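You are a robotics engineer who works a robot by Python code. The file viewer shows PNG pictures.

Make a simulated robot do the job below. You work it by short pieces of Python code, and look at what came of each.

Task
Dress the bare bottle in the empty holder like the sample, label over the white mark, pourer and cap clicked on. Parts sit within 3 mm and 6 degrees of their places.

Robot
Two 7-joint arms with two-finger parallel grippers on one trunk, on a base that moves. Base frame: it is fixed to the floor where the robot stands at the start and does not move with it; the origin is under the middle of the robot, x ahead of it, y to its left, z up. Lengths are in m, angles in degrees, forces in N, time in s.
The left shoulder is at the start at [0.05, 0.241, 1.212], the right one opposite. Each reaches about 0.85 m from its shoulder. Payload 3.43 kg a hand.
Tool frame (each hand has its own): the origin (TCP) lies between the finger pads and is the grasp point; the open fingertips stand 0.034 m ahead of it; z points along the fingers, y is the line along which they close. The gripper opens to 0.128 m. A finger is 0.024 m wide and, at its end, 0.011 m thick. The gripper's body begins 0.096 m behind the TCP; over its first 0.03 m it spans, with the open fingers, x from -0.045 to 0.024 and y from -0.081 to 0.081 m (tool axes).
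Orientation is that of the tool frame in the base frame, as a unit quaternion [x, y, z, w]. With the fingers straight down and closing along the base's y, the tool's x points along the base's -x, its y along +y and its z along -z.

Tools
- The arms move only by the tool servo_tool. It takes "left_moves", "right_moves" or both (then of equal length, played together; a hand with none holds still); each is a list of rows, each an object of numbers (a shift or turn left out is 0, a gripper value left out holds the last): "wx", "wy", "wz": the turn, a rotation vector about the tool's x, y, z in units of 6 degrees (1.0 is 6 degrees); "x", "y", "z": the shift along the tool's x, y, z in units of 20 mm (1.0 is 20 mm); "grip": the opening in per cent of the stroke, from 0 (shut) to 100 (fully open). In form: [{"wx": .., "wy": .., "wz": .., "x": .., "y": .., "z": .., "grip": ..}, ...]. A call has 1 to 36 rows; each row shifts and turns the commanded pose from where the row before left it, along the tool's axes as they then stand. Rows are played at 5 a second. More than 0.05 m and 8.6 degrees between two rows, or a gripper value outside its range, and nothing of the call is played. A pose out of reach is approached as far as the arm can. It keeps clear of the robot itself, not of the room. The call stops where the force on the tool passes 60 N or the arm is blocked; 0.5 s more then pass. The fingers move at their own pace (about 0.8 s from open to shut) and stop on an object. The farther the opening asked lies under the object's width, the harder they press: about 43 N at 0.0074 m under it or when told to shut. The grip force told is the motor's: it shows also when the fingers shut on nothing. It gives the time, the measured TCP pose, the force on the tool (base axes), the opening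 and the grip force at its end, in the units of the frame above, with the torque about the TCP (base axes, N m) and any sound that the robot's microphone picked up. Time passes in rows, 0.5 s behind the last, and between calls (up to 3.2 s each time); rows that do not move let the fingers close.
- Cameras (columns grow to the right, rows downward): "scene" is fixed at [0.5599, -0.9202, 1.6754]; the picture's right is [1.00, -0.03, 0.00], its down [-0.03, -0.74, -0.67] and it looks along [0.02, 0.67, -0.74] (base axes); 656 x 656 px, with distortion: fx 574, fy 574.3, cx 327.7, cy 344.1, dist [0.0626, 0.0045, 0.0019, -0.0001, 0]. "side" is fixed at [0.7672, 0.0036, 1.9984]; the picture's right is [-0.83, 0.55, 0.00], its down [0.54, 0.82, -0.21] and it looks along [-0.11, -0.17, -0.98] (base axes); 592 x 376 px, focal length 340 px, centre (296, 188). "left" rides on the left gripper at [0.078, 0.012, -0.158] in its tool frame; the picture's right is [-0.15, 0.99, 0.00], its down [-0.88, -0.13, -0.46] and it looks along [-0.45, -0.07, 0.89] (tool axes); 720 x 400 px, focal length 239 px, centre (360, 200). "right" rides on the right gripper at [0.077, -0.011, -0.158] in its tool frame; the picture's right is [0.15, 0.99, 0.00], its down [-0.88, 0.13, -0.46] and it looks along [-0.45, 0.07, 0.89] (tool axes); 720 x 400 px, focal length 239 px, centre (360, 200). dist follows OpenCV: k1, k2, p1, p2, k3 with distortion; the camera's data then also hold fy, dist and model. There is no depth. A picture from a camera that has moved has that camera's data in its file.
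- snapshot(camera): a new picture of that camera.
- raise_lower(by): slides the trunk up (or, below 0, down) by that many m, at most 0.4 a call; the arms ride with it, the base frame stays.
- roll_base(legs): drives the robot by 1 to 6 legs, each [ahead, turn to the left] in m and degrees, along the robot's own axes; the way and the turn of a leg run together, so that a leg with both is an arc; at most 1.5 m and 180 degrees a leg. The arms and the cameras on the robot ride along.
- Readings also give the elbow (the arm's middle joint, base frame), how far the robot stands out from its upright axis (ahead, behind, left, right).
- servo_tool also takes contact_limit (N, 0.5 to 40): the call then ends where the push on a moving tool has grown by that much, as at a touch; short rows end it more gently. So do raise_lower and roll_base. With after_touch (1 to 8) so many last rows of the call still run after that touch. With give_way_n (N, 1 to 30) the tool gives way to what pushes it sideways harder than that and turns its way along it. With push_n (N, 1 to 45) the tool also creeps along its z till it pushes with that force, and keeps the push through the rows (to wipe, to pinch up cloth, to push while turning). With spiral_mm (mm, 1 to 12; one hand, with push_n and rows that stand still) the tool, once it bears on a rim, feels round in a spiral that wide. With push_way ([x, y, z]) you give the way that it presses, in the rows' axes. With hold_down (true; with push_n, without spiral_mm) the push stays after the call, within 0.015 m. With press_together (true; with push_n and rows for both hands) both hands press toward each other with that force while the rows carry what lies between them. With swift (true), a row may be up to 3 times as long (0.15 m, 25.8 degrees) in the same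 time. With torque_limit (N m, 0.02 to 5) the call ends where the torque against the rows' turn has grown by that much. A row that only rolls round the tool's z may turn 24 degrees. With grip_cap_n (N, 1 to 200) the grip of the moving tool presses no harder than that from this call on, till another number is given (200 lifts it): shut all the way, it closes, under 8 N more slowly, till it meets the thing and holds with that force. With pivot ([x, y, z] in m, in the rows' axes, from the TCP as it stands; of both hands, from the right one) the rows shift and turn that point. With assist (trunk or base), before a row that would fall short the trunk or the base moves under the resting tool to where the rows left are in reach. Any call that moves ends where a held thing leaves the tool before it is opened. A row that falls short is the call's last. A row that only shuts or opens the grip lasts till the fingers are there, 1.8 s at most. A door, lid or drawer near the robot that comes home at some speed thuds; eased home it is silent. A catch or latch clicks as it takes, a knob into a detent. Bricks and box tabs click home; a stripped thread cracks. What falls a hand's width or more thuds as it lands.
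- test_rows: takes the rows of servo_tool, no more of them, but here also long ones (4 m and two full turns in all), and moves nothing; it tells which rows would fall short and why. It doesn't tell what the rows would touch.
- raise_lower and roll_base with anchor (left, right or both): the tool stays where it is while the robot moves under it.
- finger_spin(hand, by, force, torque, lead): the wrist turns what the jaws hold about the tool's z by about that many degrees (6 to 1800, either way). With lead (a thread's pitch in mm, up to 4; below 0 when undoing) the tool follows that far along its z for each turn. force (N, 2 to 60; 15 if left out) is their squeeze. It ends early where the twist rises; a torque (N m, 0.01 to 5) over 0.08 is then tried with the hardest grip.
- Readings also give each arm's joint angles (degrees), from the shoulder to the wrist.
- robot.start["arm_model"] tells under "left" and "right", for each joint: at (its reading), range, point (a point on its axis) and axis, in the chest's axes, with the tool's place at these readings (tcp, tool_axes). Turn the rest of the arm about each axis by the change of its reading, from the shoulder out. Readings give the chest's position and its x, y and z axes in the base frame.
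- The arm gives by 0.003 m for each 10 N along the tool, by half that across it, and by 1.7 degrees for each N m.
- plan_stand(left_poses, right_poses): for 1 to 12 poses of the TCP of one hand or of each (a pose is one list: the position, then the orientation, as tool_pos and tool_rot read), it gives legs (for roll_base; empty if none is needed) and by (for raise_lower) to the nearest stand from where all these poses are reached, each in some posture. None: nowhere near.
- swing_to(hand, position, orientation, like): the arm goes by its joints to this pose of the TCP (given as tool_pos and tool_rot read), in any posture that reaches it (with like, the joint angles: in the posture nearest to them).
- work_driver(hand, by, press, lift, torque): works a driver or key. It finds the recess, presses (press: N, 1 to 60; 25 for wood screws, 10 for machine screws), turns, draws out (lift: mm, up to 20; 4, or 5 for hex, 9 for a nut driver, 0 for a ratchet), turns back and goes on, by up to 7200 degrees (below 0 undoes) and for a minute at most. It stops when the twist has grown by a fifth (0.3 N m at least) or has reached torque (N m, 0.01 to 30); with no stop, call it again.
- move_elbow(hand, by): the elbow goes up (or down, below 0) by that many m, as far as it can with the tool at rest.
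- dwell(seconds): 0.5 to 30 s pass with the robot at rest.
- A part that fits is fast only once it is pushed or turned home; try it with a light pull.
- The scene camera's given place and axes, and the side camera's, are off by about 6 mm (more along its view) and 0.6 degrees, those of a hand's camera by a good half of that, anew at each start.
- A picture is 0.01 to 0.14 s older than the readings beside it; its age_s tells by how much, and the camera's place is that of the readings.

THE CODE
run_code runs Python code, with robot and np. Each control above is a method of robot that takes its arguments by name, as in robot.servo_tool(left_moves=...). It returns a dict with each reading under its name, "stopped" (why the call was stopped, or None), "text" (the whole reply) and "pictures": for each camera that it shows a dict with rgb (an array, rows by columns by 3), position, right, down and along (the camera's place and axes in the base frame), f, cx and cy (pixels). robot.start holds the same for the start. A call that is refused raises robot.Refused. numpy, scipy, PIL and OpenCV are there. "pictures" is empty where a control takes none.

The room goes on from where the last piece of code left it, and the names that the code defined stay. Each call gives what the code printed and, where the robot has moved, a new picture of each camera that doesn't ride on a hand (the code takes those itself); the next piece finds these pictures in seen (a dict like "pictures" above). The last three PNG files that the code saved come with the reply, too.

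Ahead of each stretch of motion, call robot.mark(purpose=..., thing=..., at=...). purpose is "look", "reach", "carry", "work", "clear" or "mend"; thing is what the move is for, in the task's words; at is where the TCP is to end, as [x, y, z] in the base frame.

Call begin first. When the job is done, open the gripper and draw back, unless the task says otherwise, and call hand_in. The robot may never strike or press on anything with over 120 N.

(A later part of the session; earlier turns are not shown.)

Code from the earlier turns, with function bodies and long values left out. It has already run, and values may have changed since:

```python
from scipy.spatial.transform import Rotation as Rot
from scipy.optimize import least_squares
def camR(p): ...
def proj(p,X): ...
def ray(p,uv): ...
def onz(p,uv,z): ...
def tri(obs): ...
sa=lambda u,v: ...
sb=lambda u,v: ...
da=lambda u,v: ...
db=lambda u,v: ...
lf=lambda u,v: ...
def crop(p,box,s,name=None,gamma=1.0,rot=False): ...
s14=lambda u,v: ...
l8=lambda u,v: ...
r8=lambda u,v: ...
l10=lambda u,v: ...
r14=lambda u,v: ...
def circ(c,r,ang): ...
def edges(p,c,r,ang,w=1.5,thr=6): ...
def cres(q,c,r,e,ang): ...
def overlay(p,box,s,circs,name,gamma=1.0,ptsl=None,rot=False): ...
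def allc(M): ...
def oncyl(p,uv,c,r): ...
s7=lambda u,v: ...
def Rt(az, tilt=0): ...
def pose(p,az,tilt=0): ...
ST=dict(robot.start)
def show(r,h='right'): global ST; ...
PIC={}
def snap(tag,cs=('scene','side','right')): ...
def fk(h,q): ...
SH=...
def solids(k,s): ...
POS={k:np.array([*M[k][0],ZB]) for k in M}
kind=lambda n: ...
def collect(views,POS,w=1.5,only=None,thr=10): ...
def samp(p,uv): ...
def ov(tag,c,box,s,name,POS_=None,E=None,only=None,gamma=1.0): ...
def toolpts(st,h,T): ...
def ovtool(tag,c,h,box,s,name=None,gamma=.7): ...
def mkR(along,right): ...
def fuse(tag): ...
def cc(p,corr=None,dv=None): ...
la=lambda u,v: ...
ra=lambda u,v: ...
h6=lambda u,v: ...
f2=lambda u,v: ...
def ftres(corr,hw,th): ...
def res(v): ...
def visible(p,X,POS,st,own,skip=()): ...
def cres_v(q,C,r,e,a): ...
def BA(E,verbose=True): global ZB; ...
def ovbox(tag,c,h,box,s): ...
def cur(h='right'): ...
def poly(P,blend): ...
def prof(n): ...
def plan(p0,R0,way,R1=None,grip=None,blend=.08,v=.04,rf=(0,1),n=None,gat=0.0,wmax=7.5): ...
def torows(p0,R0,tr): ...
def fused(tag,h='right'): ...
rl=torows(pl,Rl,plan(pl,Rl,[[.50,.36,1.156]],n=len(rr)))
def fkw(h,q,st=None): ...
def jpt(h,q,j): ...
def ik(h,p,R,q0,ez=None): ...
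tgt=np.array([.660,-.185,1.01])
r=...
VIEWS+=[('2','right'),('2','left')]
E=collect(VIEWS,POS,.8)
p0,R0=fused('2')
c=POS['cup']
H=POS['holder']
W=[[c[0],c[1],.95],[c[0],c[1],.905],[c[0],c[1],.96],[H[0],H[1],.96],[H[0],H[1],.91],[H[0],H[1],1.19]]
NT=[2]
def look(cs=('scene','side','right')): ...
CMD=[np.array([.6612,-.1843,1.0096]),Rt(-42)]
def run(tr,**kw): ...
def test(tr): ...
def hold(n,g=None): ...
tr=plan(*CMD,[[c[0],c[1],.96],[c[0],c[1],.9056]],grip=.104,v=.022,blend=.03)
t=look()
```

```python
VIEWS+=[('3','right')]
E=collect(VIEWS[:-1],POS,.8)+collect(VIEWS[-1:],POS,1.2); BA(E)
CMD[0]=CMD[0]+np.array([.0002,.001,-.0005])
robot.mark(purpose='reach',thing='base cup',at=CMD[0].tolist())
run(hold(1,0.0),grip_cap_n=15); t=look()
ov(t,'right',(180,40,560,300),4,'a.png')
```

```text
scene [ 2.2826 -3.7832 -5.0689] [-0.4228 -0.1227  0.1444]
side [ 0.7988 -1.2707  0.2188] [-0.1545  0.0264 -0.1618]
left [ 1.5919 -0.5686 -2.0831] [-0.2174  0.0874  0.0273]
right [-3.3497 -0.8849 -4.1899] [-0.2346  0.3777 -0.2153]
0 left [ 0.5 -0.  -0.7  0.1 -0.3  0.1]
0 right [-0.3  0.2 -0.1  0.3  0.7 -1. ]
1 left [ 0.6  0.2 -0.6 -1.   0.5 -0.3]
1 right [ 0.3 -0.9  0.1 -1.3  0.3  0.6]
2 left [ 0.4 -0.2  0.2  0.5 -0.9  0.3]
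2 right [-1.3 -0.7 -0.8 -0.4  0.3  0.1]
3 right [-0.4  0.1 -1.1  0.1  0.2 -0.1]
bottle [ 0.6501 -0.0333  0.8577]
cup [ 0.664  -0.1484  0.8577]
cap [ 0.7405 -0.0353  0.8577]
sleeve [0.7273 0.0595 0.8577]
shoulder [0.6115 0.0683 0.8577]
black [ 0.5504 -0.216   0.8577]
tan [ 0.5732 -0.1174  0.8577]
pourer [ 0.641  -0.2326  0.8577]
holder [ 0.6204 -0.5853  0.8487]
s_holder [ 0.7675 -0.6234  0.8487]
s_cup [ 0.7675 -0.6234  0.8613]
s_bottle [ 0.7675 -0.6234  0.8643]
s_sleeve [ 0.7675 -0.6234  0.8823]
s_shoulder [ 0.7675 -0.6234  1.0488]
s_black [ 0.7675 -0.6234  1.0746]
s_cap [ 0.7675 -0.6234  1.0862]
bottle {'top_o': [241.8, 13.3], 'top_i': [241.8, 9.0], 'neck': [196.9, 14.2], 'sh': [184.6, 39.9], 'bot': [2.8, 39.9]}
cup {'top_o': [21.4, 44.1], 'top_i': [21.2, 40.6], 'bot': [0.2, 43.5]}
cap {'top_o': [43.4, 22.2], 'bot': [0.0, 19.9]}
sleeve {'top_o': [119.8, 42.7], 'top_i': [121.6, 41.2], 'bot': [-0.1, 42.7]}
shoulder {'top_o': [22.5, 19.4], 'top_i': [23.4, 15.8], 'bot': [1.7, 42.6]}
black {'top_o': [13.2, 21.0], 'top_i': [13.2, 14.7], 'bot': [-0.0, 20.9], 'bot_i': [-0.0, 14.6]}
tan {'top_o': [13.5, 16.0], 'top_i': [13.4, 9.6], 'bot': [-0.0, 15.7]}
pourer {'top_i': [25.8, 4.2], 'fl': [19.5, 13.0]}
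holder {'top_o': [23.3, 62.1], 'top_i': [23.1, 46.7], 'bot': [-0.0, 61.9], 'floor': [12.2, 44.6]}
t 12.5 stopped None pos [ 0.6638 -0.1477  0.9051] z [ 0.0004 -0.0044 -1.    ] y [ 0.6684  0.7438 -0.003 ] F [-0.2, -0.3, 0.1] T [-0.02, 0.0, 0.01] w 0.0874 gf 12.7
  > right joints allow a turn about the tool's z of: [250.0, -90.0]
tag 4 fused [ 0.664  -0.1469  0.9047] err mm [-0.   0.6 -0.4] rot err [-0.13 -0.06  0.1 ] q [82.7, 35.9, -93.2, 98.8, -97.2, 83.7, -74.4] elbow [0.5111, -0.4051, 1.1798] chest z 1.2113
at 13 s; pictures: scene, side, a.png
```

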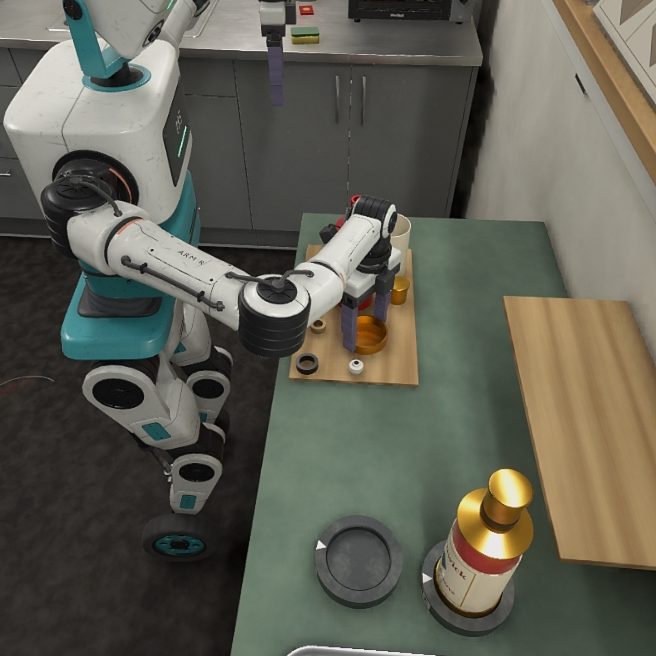

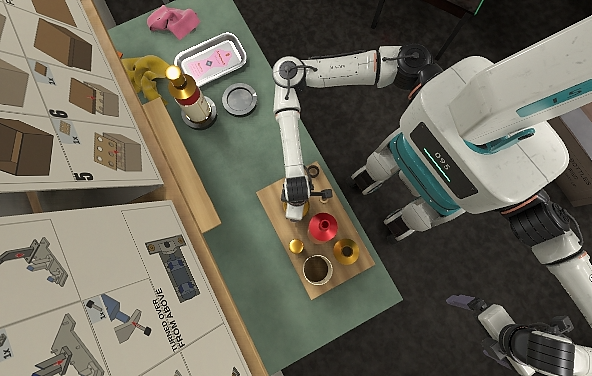

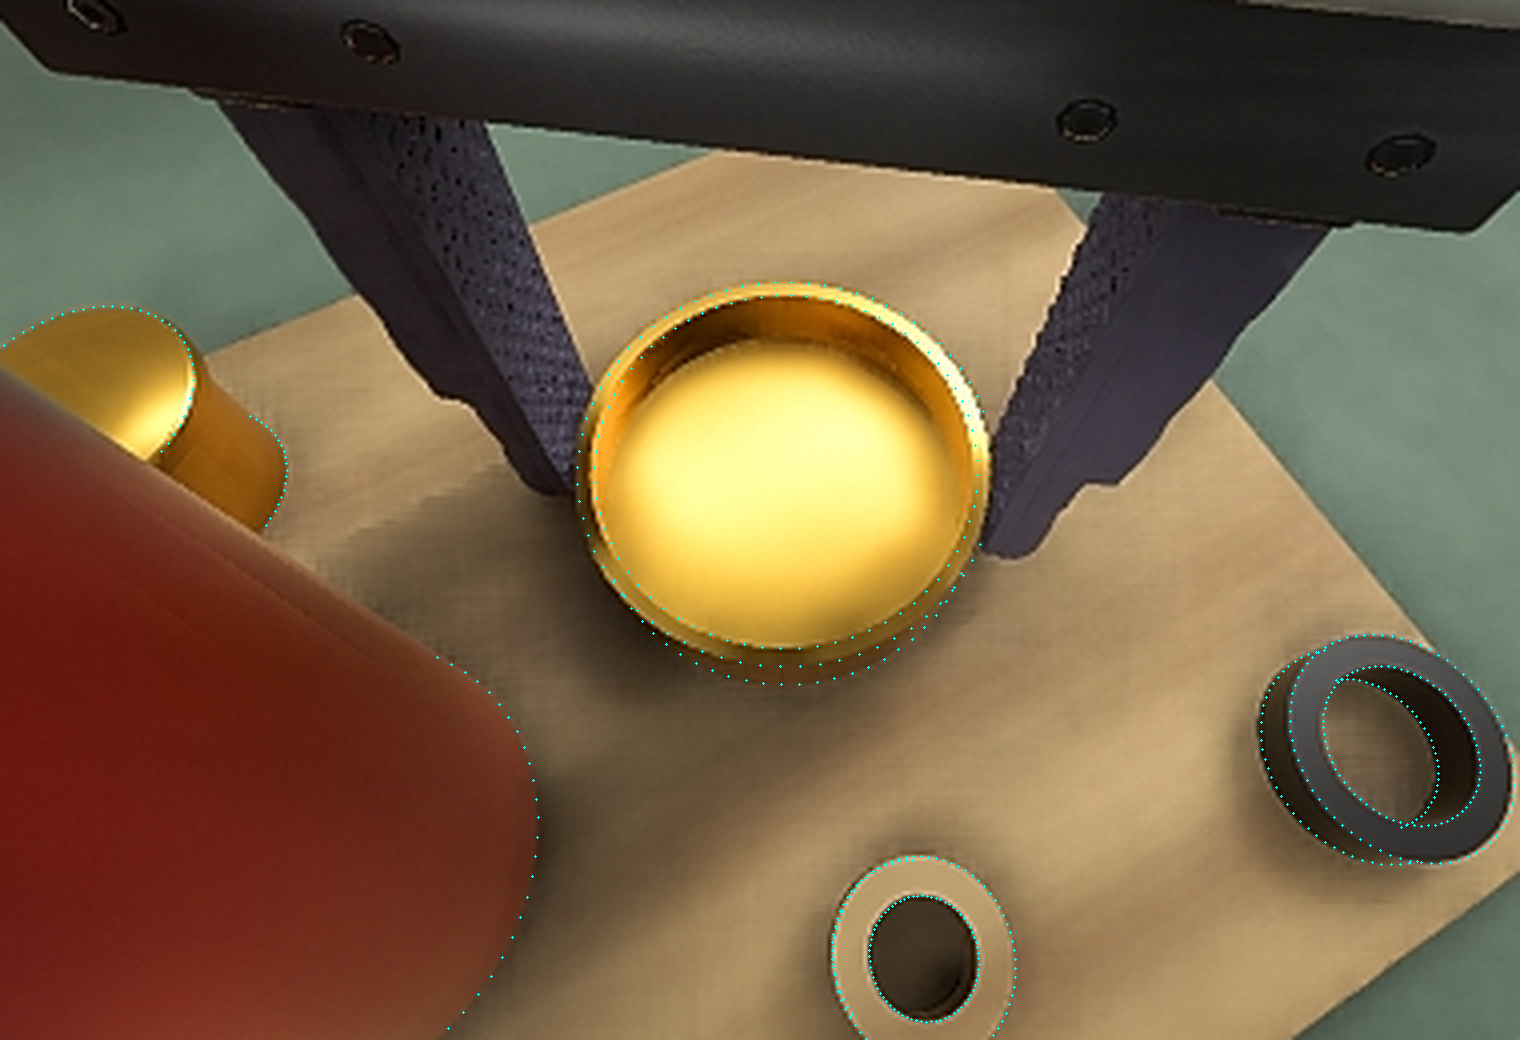

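```python
H=POS['holder']
robot.mark(purpose='carry',thing='base cup',at=[float(H[0]),float(H[1]),.908])
p=CMD[0]
tr=plan(*CMD,[[p[0],p[1],.97],[H[0],H[1],.97],[H[0],H[1],.929]],blend=[.045,.04],v=.042)
if test(tr): run(tr); t=look()
POS0={k:v.copy() for k,v in POS.items()}
POS['cup']=fused(t)[0]+[0.0004,-0.0007,-.047]
ov(t,'right',(180,40,560,300),4,'a.png')
ov(t,'scene',(300,470,440,620),7,'b.png')
```

```text
16 rows: every row is in reach
t 16.2 stopped None pos [ 0.6206 -0.5892  0.9302] z [-0.0007 -0.0019 -1.    ] y [ 0.667   0.7451 -0.0019] F [-0.4, -0.7, -0.6] T [0.0, 0.0, -0.01] w 0.0874 gf 12.3
  > right joints allow a turn about the tool's z of: [310.0, -30.0]
tag 5 fused [ 0.6205 -0.5884  0.9303] err mm [ 0.1 -3.1  1.3] rot err [-0.14 -0.01  0.16] q [80.9, 80.3, -87.5, 75.0, -89.9, 83.3, -143.2] elbow [0.3252, -0.5422, 1.2026] chest z 1.2111
at 16 s; pictures: scene, side, a.png, b.png
```

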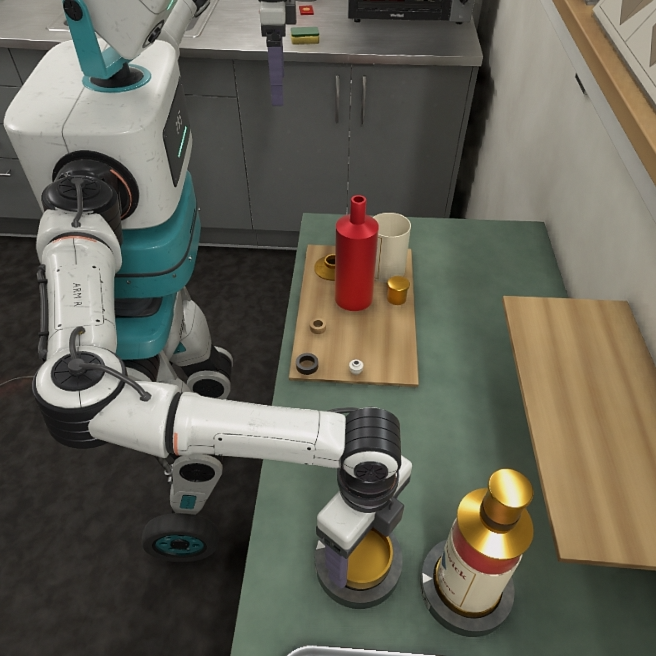

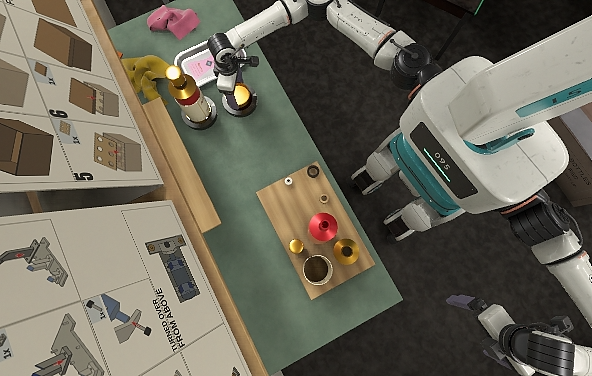

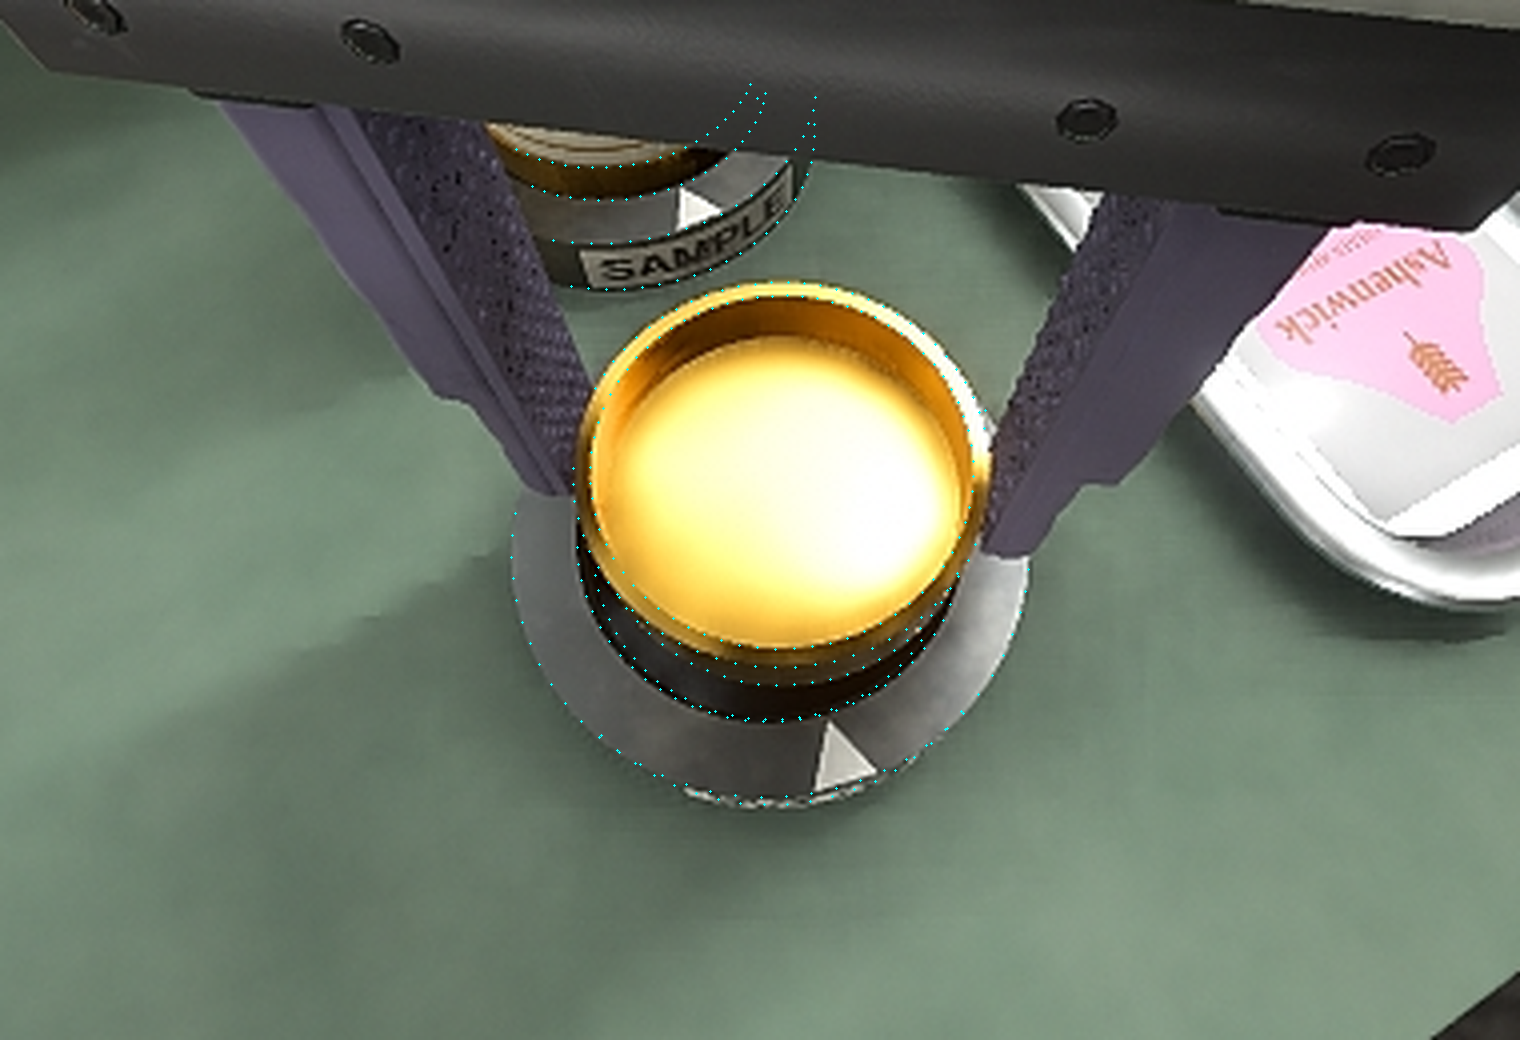

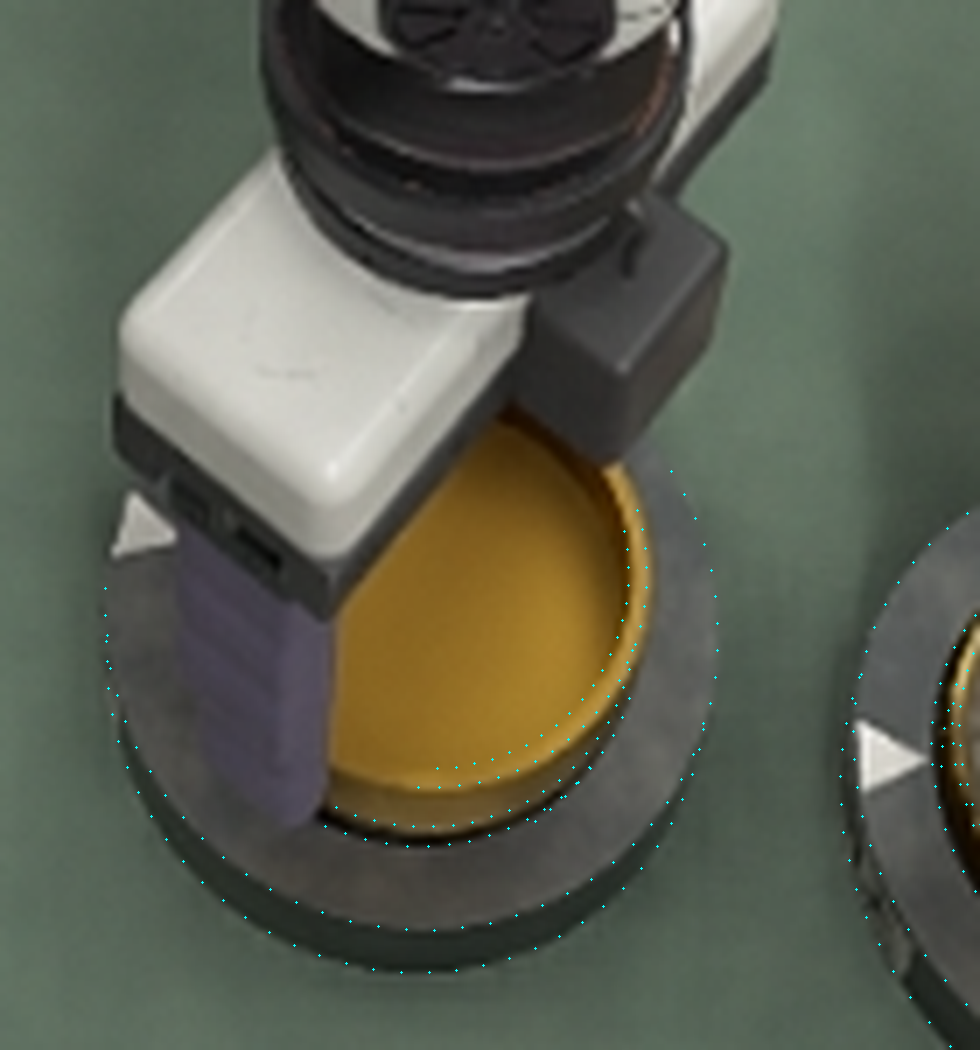

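```python
_vis=visible
def visible(p,X,POS,st,own,skip=()):
    ok=_vis(p,X,POS,st,own,skip)
    if p['name']=='right':
        uv=proj(cc(p),X); ok&=~((uv[:,1]>240+(uv[:,0]-192.5)*40/355)&(uv[:,0]>120)&(uv[:,0]<600))
    return ok
def tcirc(b,tl,z,r,a):
    a=np.radians(a); return np.array(b)+Rot.from_rotvec([tl[0],tl[1],0]).apply(np.stack([r*np.cos(a),r*np.sin(a),np.full(len(a),z)],1))
def edges2(p,F,ang,w,thr=10):
    q=cc(p); uv=proj(q,F(ang)); t=proj(q,F(ang+.5))-uv
    t/=np.linalg.norm(t,axis=1)[:,None]; n=np.stack([t[:,1],-t[:,0]],1); s=np.arange(-w-.3,w+.31,.1)
    G=uv[:,None,:]+n[:,None,:]*s[None,:,None]
    V=(samp(p,G)+samp(p,G+.7*t[:,None,:])+samp(p,G-.7*t[:,None,:]))/3
    g=np.linalg.norm(V[:,6:]-V[:,:-6],axis=2)/.6; ss=s[3:-3]; i=g.argmax(1); ok=(i>0)&(i<len(ss)-1)&(g.max(1)>thr)
    return (uv+n*ss[i][:,None])[ok],ang[ok]
TILT={}
def fitpart(tag,cs,n,ws=(2,1,.7),sz=.0005,st_=.01,circles=None,store=True,arcs=None):
    b0=POS[n].copy(); x=np.r_[b0,TILT.get(n,[0,0]) if st_>.05 else [0,0]]; P_=dict(POS)
    for w in ws:
        E=[]; P_[n]=x[:3]
        for c in cs:
            tg,c=(tag,c) if isinstance(c,str) else c; p=PIC[tg][c]
            for cn,(z,r) in SH[kind(n)].items():
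                if circles and cn not in circles: continue
                rp=r*p['f']/np.linalg.norm(x[:3]+[0,0,z]-p['position']); ang=np.linspace(0,360,int(np.clip(rp*4,16,120)),endpoint=False)
                if arcs and (c,cn) in arcs: lo,hi=arcs[c,cn]; ang=ang[(ang-lo)%360<=hi-lo]
                F=lambda a:tcirc(x[:3],x[3:],z,r,a)
                if len(ang): ang=ang[visible(p,circ(x[:3]+[0,0,z],r,ang),P_,PIC[tg]['st'],n)]
                if len(ang)<2: continue
                e,a=edges2(p,F,ang,w)
                if len(a): E.append((tg,c,n,cn,e,a))
        Q={k[:2]:cc(PIC[k[0]][k[1]]) for k in E}
        def dd(x,k):
            z,r=SH[kind(n)][k[3]]; q=Q[k[:2]]; uv=proj(q,tcirc(x[:3],x[3:],z,r,k[5])); t=proj(q,tcirc(x[:3],x[3:],z,r,k[5]+.5))-uv; t/=np.linalg.norm(t,axis=1)[:,None]
            return (k[4]-uv)[:,0]*t[:,1]-(k[4]-uv)[:,1]*t[:,0]
        def f(x):
            d=np.concatenate([dd(x,k) for k in E])/(.3*max(1,w))
            return np.r_[.5*np.sign(d)*np.sqrt(np.log1p(d*d)),(x[2]-b0[2])/sz,x[3:]/np.radians(st_),(x[:2]-b0[:2])/.01]
        x=least_squares(f,x,x_scale=.002).x
    print(n,cs,x[:3],'tilt',np.degrees(x[3:]).round(2),[(k[1],k[3],len(k[5]),round(float(np.median(dd(x,k))),2),round(float(np.std(dd(x,k))),2)) for k in E])
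    if store: POS[n]=x[:3].copy(); TILT[n]=x[3:].copy()
    return x,E
for cs in (['right'],['scene'],['right','scene']):
    xh,_=fitpart(t,cs,'holder',store=False,sz=.0001,circles=['top_o','top_i']); xc,_=fitpart(t,cs,'cup',store=False,st_=1.,ws=(1.2,.8,.7)); print('   diff',(xh-xc)[:3]*1000)
q=cc(PIC[t]['right'])
for u in [(830,720),(845,782)]:
    X=onz(q,(560-u[0]/4,300-u[1]/4),.872); print('mark',np.degrees(np.arctan2(X[1]-xh[1],X[0]-xh[0]))%360)
```

```text
holder ['right'] [ 0.6202 -0.5851  0.8487] tilt [-0.  0.] [('right', 'top_o', 51, 0.01, 0.26), ('right', 'top_i', 50, 0.0, 0.11)]
cup ['right'] [ 0.6207 -0.5891  0.8835] tilt [0.52 0.5 ] [('right', 'top_o', 97, 0.01, 0.22), ('right', 'top_i', 119, -0.0, 0.17), ('right', 'bot', 37, -0.21, 0.21)]
   diff [ -0.5257   3.9935 -34.8848]
holder ['scene'] [ 0.6203 -0.5853  0.8487] tilt [-0.  0.] [('scene', 'top_o', 60, 0.05, 0.17), ('scene', 'top_i', 30, -0.07, 0.13)]
cup ['scene'] [ 0.6213 -0.5903  0.8833] tilt [-0.66  0.08] [('scene', 'top_o', 37, 0.09, 0.12), ('scene', 'top_i', 26, -0.01, 0.17), ('scene', 'bot', 26, 0.0, 0.22)]
   diff [ -0.9199   5.0195 -34.6193]
holder ['right', 'scene'] [ 0.6202 -0.5852  0.8486] tilt [0. 0.] [('right', 'top_o', 49, -0.0, 0.22), ('right', 'top_i', 50, -0.02, 0.12), ('scene', 'top_o', 59, -0.0, 0.17), ('scene', 'top_i', 28, -0.19, 0.15)]
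cup ['right', 'scene'] [ 0.6211 -0.5894  0.8828] tilt [0.21 0.08] [('right', 'top_o', 97, -0.0, 0.19), ('right', 'top_i', 118, -0.1, 0.15), ('right', 'bot', 33, -0.52, 0.29), ('scene', 'top_o', 37, -0.09, 0.13), ('scene', 'top_i', 25, -0.29, 0.14), ('scene', 'bot', 24, -0.39, 0.2)]
   diff [ -0.92     4.2031 -34.1359]
mark 162.64218707201013
mark 162.00714465647198
at 16 s; pictures: none, as the robot has not moved
```

```python
p=CMD[0]+[-.0008,.0042,0]
tr=[(p+[0,-.002,-.003],CMD[1],None),(p+[0,0,-.006],CMD[1],None)]+[(p+[0,0,-z],CMD[1],None) for z in (.010,.014,.018,.021,.023,.0245)]
run(tr,contact_limit=4); t=look()
POS['cup']=fused(t)[0]+[0.0005,-0.001,-.047]
fitpart(t,['right'],'holder',store=False,sz=.0001,circles=['top_o','top_i']);x,E=fitpart(t,['right','scene'],'cup',st_=1.,sz=.002)
ov(t,'right',(180,40,560,300),3,'a.png')
```

```text
t 17.9 stopped stopped in row 6 (right hand): the force on the tool changed by as much as was asked; the commanded pose now lies on the row's line, as far along as the tool got pos [ 0.6206 -0.5833  0.9176] z [ 0.0012 -0.0026 -1.    ] y [ 0.6684  0.7438 -0.0012] F [-0.3, 0.5, -1.3] T [0.01, -0.01, 0.0] w 0.0873 gf 12.2
  > right joints allow a turn about the tool's z of: [310.0, -30.0]
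  > stopped in row 6 (right hand): the force on the tool changed by as much as was asked; the commanded pose now lies on the row's line, as far along as the tool got
tag 6 fused [ 0.6203 -0.5827  0.9178] err mm [-0.3  0.6  0.2] rot err [-0.16 -0.06  0.02] q [82.7, 80.2, -92.2, 76.1, -89.1, 80.4, -142.0] elbow [0.3252, -0.5441, 1.2021] chest z 1.2123
holder ['right'] [ 0.6206 -0.5856  0.8487] tilt [-0. -0.] [('right', 'top_o', 84, -0.11, 0.14), ('right', 'top_i', 33, -0.09, 0.17)]
cup ['right', 'scene'] [ 0.6203 -0.5827  0.8701] tilt [3.75 3.02] [('right', 'top_o', 78, 0.09, 0.18), ('right', 'top_i', 98, -0.07, 0.24), ('right', 'bot', 14, -0.5, 0.25), ('scene', 'top_o', 37, 0.02, 0.14), ('scene', 'top_i', 20, 0.13, 0.19), ('scene', 'bot', 16, -0.27, 0.31)]
at 18 s; pictures: scene, side, a.png
```

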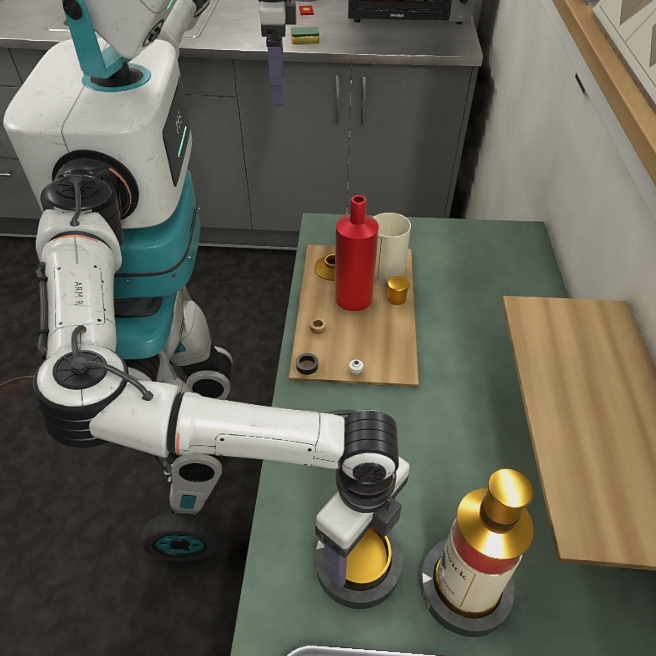

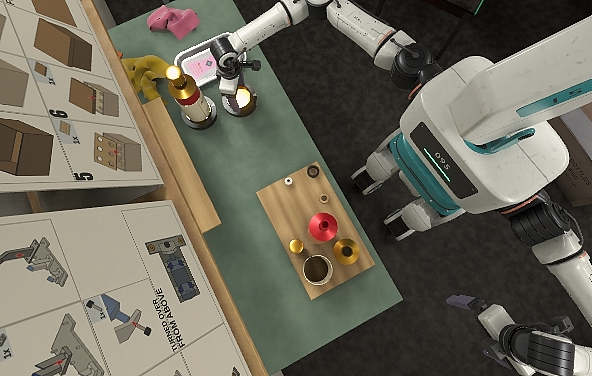

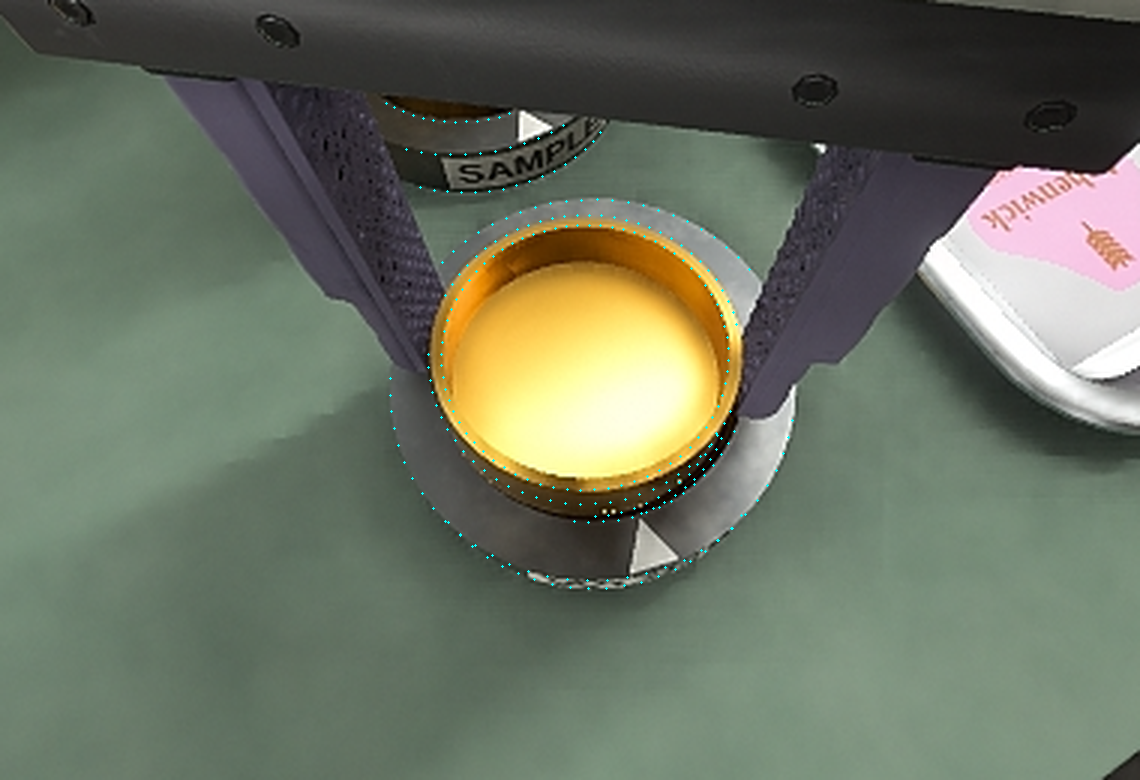

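```python
t2=look()
print(PIC[t]['right']['raw'][0],PIC[t2]['right']['raw'][0])
for tt in (t,t2):
    xh,_=fitpart(tt,['right'],'holder',store=False,sz=.0001,circles=['top_o','top_i']);xc,E=fitpart(tt,['right'],'cup',st_=3.,sz=.002,store=False); print((xh-xc)[:3]*1000)
    fitpart(tt,['scene'],'cup',st_=3.,sz=.0005,store=False)
for tt in ['2','3','5','6']:
    st=PIC[tt]['st']; print(tt,st['chest position'],st['chest axes'][0],fkw('right',st['right_joint angles'],st)[0],fused(tt)[0],PIC[tt]['right']['age_s'],PIC[tt]['scene']['age_s'])
```

```text
tag 7 fused [ 0.6203 -0.5827  0.9178] err mm [-0.3  0.6  0.2] rot err [-0.16 -0.06  0.02] q [82.7, 80.2, -92.2, 76.1, -89.1, 80.4, -142.0] elbow [0.3252, -0.5441, 1.2021] chest z 1.2123
[ 0.5552 -0.538   1.0756] [ 0.5552 -0.538   1.0756]
holder ['right'] [ 0.6206 -0.5856  0.8487] tilt [-0. -0.] [('right', 'top_o', 85, -0.1, 0.16), ('right', 'top_i', 23, 0.0, 0.17)]
cup ['right'] [ 0.62   -0.5825  0.8708] tilt [4.81 3.97] [('right', 'top_o', 104, 0.08, 0.11), ('right', 'top_i', 117, -0.09, 0.15), ('right', 'bot', 12, -0.44, 0.28)]
[  0.689   -3.1542 -22.1102]
cup ['scene'] [ 0.6208 -0.5866  0.8701] tilt [-1.86 -0.13] [('scene', 'top_o', 39, 0.01, 0.19), ('scene', 'top_i', 21, 0.02, 0.16), ('scene', 'bot', 17, -0.03, 0.13)]
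holder ['right'] [ 0.6207 -0.5856  0.8487] tilt [-0. -0.] [('right', 'top_o', 83, -0.1, 0.16), ('right', 'top_i', 23, -0.0, 0.18)]
cup ['right'] [ 0.62   -0.5825  0.8708] tilt [4.78 3.97] [('right', 'top_o', 104, 0.07, 0.12), ('right', 'top_i', 117, -0.08, 0.15), ('right', 'bot', 12, -0.43, 0.29)]
[  0.6935  -3.1547 -22.1081]
cup ['scene'] [ 0.6207 -0.5867  0.8701] tilt [-1.98 -0.17] [('scene', 'top_o', 39, -0.02, 0.21), ('scene', 'top_i', 20, 0.07, 0.18), ('scene', 'bot', 24, -0.01, 0.14)]
2 [0.2007, 0.0008, 1.2113] [1.0, 0.0047, 0.0] [ 0.6598 -0.1846  1.0083] [ 0.6616 -0.184   1.0094] 0.03 0.056
3 [0.2007, 0.0008, 1.2113] [1.0, 0.0047, 0.0] [ 0.6634 -0.1479  0.9046] [ 0.664  -0.1468  0.9048] 0.014 0.073
5 [0.1998, 0.0003, 1.2111] [1.0, 0.0047, 0.0] [ 0.6188 -0.5892  0.9299] [ 0.6205 -0.5884  0.9303] 0.031 0.057
6 [0.2019, 0.0007, 1.2123] [1.0, 0.0048, 0.0] [ 0.621  -0.5827  0.9175] [ 0.6203 -0.5827  0.9178] 0.042 0.034
at 18 s; pictures: none, as the robot has not moved
```

```python
p=CMD[0]+[.0004,-.0027,0]
tr=[(p+[0,.001,0],CMD[1],None),(p+[0,0,-.0005],CMD[1],None),(p+[0,0,-.002],CMD[1],None),(p+[0,0,-.0035],CMD[1],None)]
run(tr,contact_limit=4); t=look()
POS['cup']=fused(t)[0]+[0.000,-0.00,-.047]; TILT['cup']=np.radians([4.8,4])
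xh,_=fitpart(t,['right'],'holder',store=False,sz=.0001,circles=['top_o']);xc,E=fitpart(t,['right'],'cup',st_=3.,sz=.002); print((xh-xc)[:3]*1000)
ov(t,'right',(180,40,560,300),3,'a.png')
```

```text
t 19.2 stopped None pos [ 0.6187 -0.5861  0.912 ] z [-0.0007 -0.0019 -1.    ] y [ 0.667   0.7451 -0.0019] F [-0.3, 0.4, -0.4] T [0.0, -0.02, -0.01] w 0.0873 gf 11.6
  > right joints allow a turn about the tool's z of: [310.0, -30.0]
tag 8 fused [ 0.619  -0.5852  0.9126] err mm [-2.   0.8 -1.5] rot err [-0.1  -0.01  0.14] q [82.0, 80.0, -92.4, 75.2, -88.9, 79.7, -142.7] elbow [0.3246, -0.5415, 1.1996] chest z 1.2123
holder ['right'] [ 0.6195 -0.5849  0.8487] tilt [-0. -0.] [('right', 'top_o', 79, -0.09, 0.18)]
cup ['right'] [ 0.6186 -0.5849  0.8658] tilt [4.8  3.98] [('right', 'top_o', 102, 0.02, 0.15), ('right', 'top_i', 118, -0.08, 0.18), ('right', 'bot', 12, -0.44, 0.35)]
[  0.9226  -0.0409 -17.1423]
at 19 s; pictures: scene, side, a.png
```

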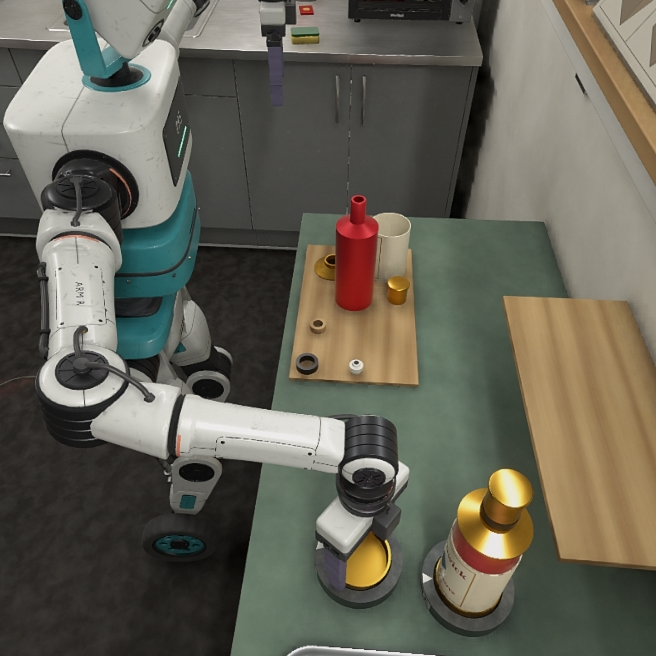

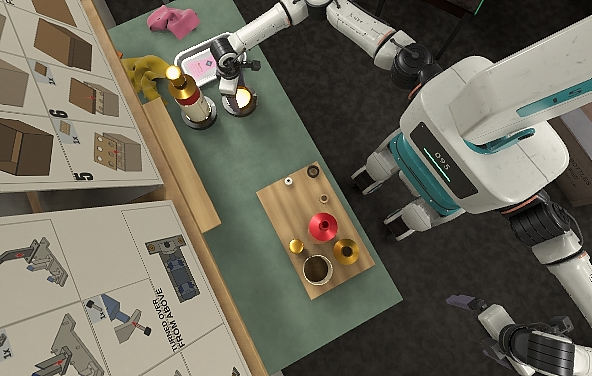

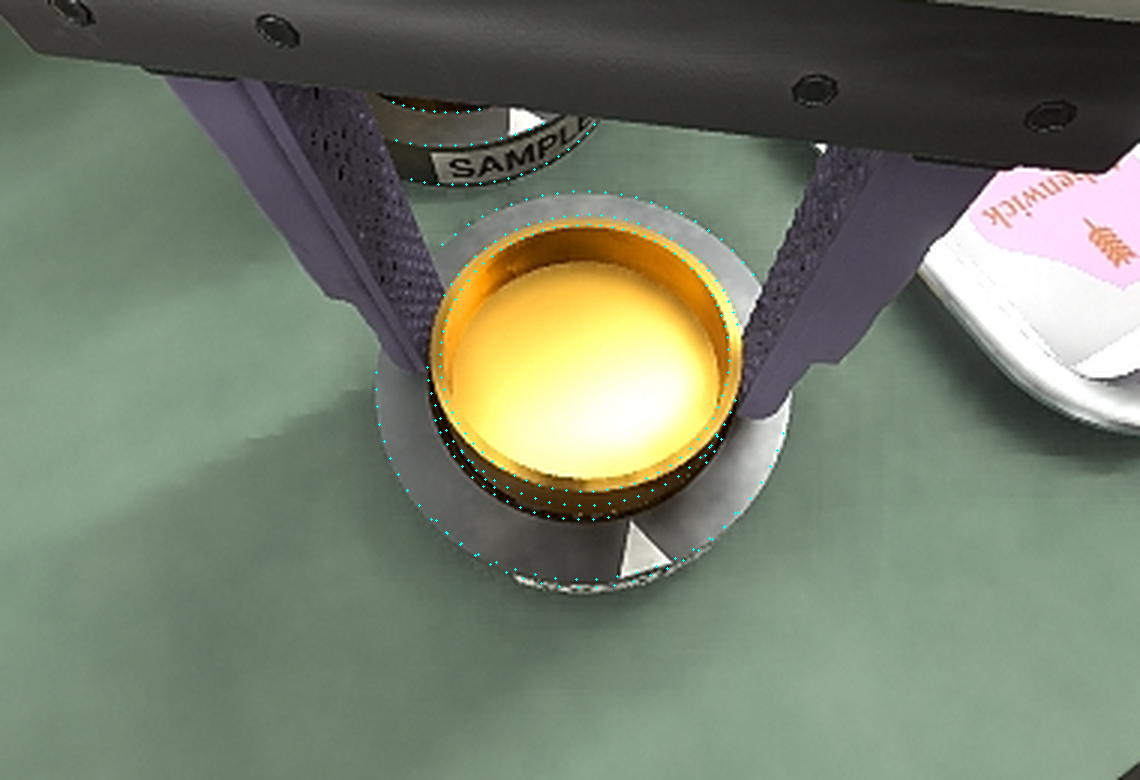

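```python
CMD[0]=np.array([.6197,-.5857,.9126]); p=CMD[0].copy()
tr=[(p+[0,0,-z],CMD[1],None) for z in (.0015,.003,.0042,.0054,.0064)]
run(tr,contact_limit=5); t=look()
POS['cup']=fused(t)[0]+[0.000,-0.00,-.047]; TILT['cup']=np.radians([1,1])
xh,_=fitpart(t,['right'],'holder',store=False,sz=.0001,circles=['top_o']);xc,E=fitpart(t,['right'],'cup',st_=3.,sz=.002,ws=(3,2,1,.7)); print((xh-xc)[:3]*1000)
ov(t,'right',(180,40,560,300),3,'a.png')
```

```text
t 20.3 stopped None pos [ 0.6194 -0.5848  0.9093] z [ 0.0004 -0.0044 -1.    ] y [ 0.6684  0.7438 -0.003 ] F [-0.8, 0.9, 0.2] T [-0.04, 0.0, -0.03] w 0.0873 gf 12.7
  > right joints allow a turn about the tool's z of: [310.0, -30.0]
tag 9 fused [ 0.6189 -0.5842  0.9093] err mm [-0.8  1.5  3.1] rot err [-0.21 -0.05  0.08] q [81.5, 80.1, -92.6, 75.5, -88.8, 78.9, -142.5] elbow [0.3246, -0.5415, 1.1996] chest z 1.2123
holder ['right'] [ 0.6205 -0.5848  0.8487] tilt [-0. -0.] [('right', 'top_o', 79, -0.21, 0.23)]
cup ['right'] [ 0.6195 -0.585   0.8625] tilt [0.97 0.59] [('right', 'top_o', 104, 0.0, 0.16), ('right', 'top_i', 119, -0.01, 0.17), ('right', 'bot', 12, -0.29, 0.39)]
[  1.0172   0.1984 -13.7286]
at 20 s; pictures: scene, side, a.png
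```

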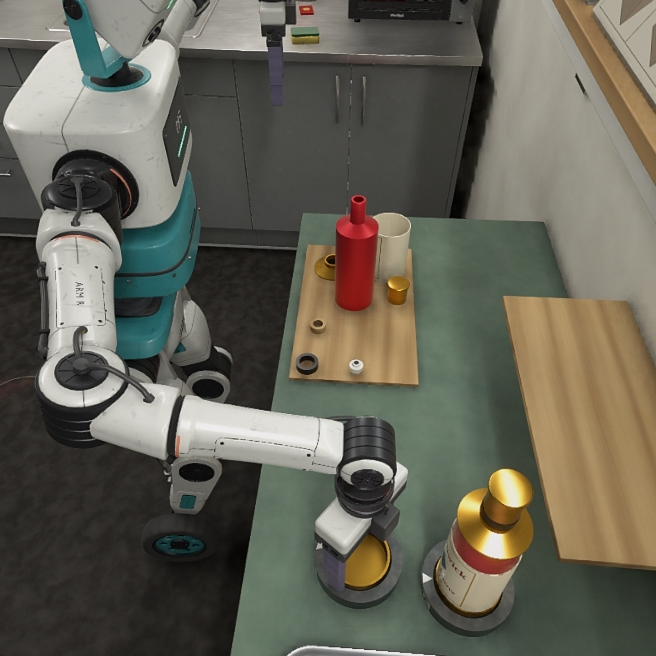

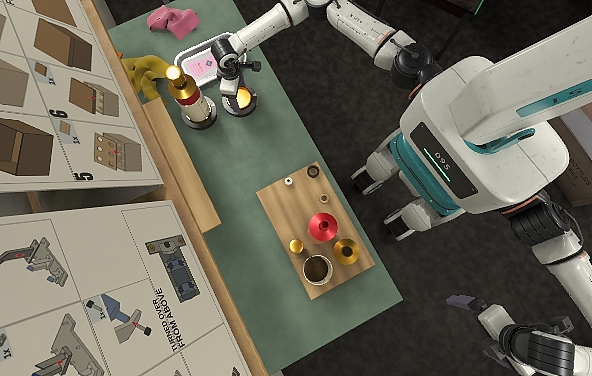

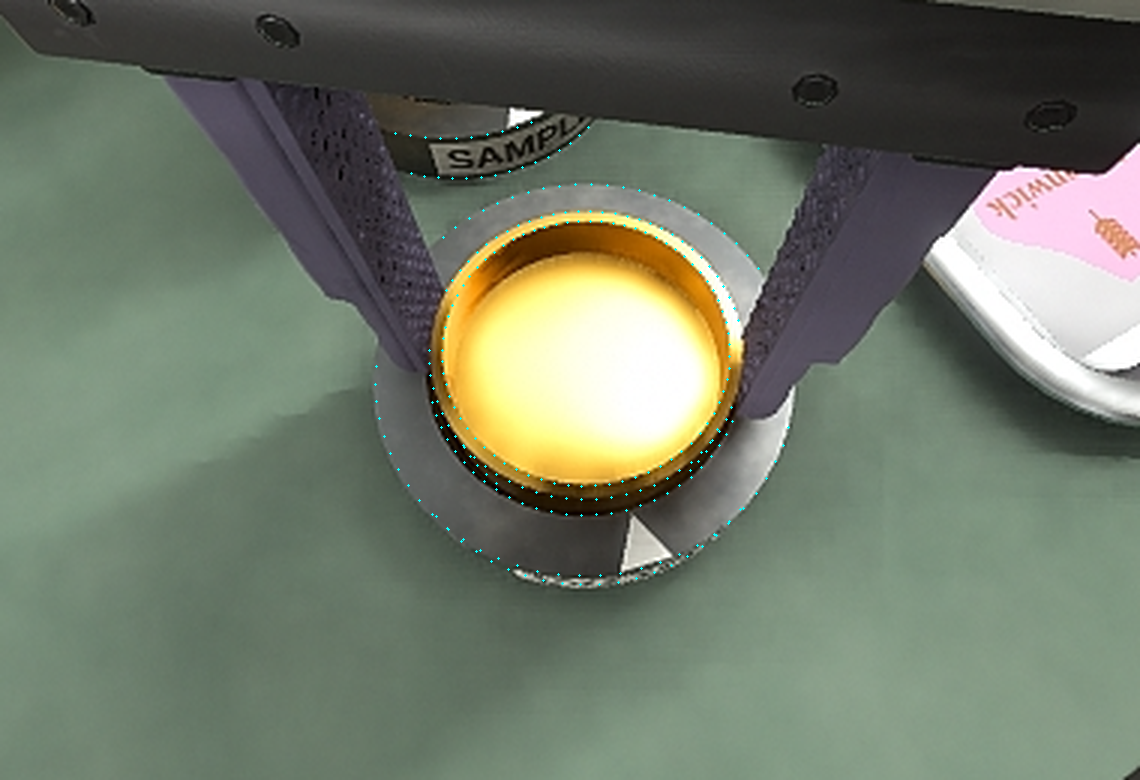

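```python
CMD[0]=np.array([.6195,-.5848,.9080]); p=CMD[0].copy(); b=POS['bottle']
robot.mark(purpose='clear',thing='base cup',at=(p+[0,0,.03]).tolist())
run(hold(1,.104))
robot.mark(purpose='reach',thing='bare bottle',at=[float(b[0]),float(b[1]),1.097])
tr=plan(*CMD,[[p[0],p[1],.99],[b[0]-.005,b[1]-.2,1.17],[b[0],b[1],1.18],[b[0],b[1],1.097]],blend=[.05,.1,.04],v=.044,grip=.056,gat=.25)
if test(tr): run(tr); t=look()
POS['cup']=np.array([.6197,-.585,.8613]); TILT['cup']=np.zeros(2)
fitpart(t,['scene','side'],'holder',store=False,sz=.0001);fitpart(t,['scene','side'],'cup',sz=.001,st_=1,store=False);fitpart(t,['scene','side'],'cup',sz=.0002)
fitpart(t,['right'],'bottle',store=False,sz=.001)
ov(t,'right',(180,40,560,300),3,'a.png'); ov(t,'scene',(300,490,520,640),6,'b.png')
```

```text
t 21.1 stopped None pos [ 0.6181 -0.5855  0.9083] z [ 0.003  -0.0033 -1.    ] y [ 0.6684  0.7438 -0.0004] F [-0.2, -0.5, 0.7] T [0.01, 0.03, -0.01] w 0.1039 gf 0.0
  > right joints allow a turn about the tool's z of: [310.0, -30.0]
20 rows: every row is in reach
t 25.6 stopped None pos [ 0.6509 -0.0346  1.0942] z [ 0.0019 -0.0007 -1.    ] y [0.6717 0.7408 0.0007] F [1.0, 0.0, 0.7] T [-0.03, -0.01, -0.03] w 0.0563 gf 0.1
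  > right joints allow a turn about the tool's z of: [270.0, -100.0]
tag 10 fused [ 0.6512 -0.0336  1.0943] err mm [ 1.2 -0.4 -2.7] rot err [-0.02 -0.06 -0.22] q [109.2, 17.2, -93.6, 88.5, -71.8, 92.7, -66.3] elbow [0.5384, -0.3121, 1.3105] chest z 1.2121
holder ['scene', 'side'] [ 0.6203 -0.5853  0.8487] tilt [-0.  0.] [('scene', 'top_o', 109, 0.09, 0.17), ('scene', 'top_i', 66, 0.09, 0.14), ('scene', 'bot', 52, -0.11, 0.18), ('scene', 'floor', 10, 0.11, 0.42), ('side', 'top_o', 65, -0.0, 0.13), ('side', 'top_i', 23, 0.3, 0.12), ('side', 'bot', 28, 0.1, 0.22), ('side', 'floor', 3, 0.2, 0.12)]
cup ['scene', 'side'] [ 0.6199 -0.5858  0.8602] tilt [ 0.06 -0.05] [('scene', 'top_o', 117, 0.01, 0.13), ('scene', 'top_i', 65, -0.1, 0.22), ('scene', 'bot', 6, 0.16, 0.32), ('side', 'top_o', 30, -0.14, 0.14), ('side', 'top_i', 21, 0.05, 0.1), ('side', 'bot', 2, 0.29, 0.11)]
cup ['scene', 'side'] [ 0.6198 -0.5862  0.8612] tilt [-0.  0.] [('scene', 'top_o', 117, 0.01, 0.13), ('scene', 'top_i', 64, -0.09, 0.21), ('scene', 'bot', 6, 0.25, 0.35), ('side', 'top_o', 45, -0.1, 0.19), ('side', 'top_i', 24, 0.2, 0.15), ('side', 'bot', 3, 0.3, 0.21)]
bottle ['right'] [ 0.6493 -0.033   0.8577] tilt [0. 0.] [('right', 'top_o', 69, 0.28, 0.25), ('right', 'top_i', 38, -0.48, 0.16), ('right', 'neck', 32, -0.24, 0.18), ('right', 'sh', 68, -0.01, 0.15), ('right', 'bot', 32, -0.09, 0.2)]
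at 26 s; pictures: scene, side, a.png, b.png
```

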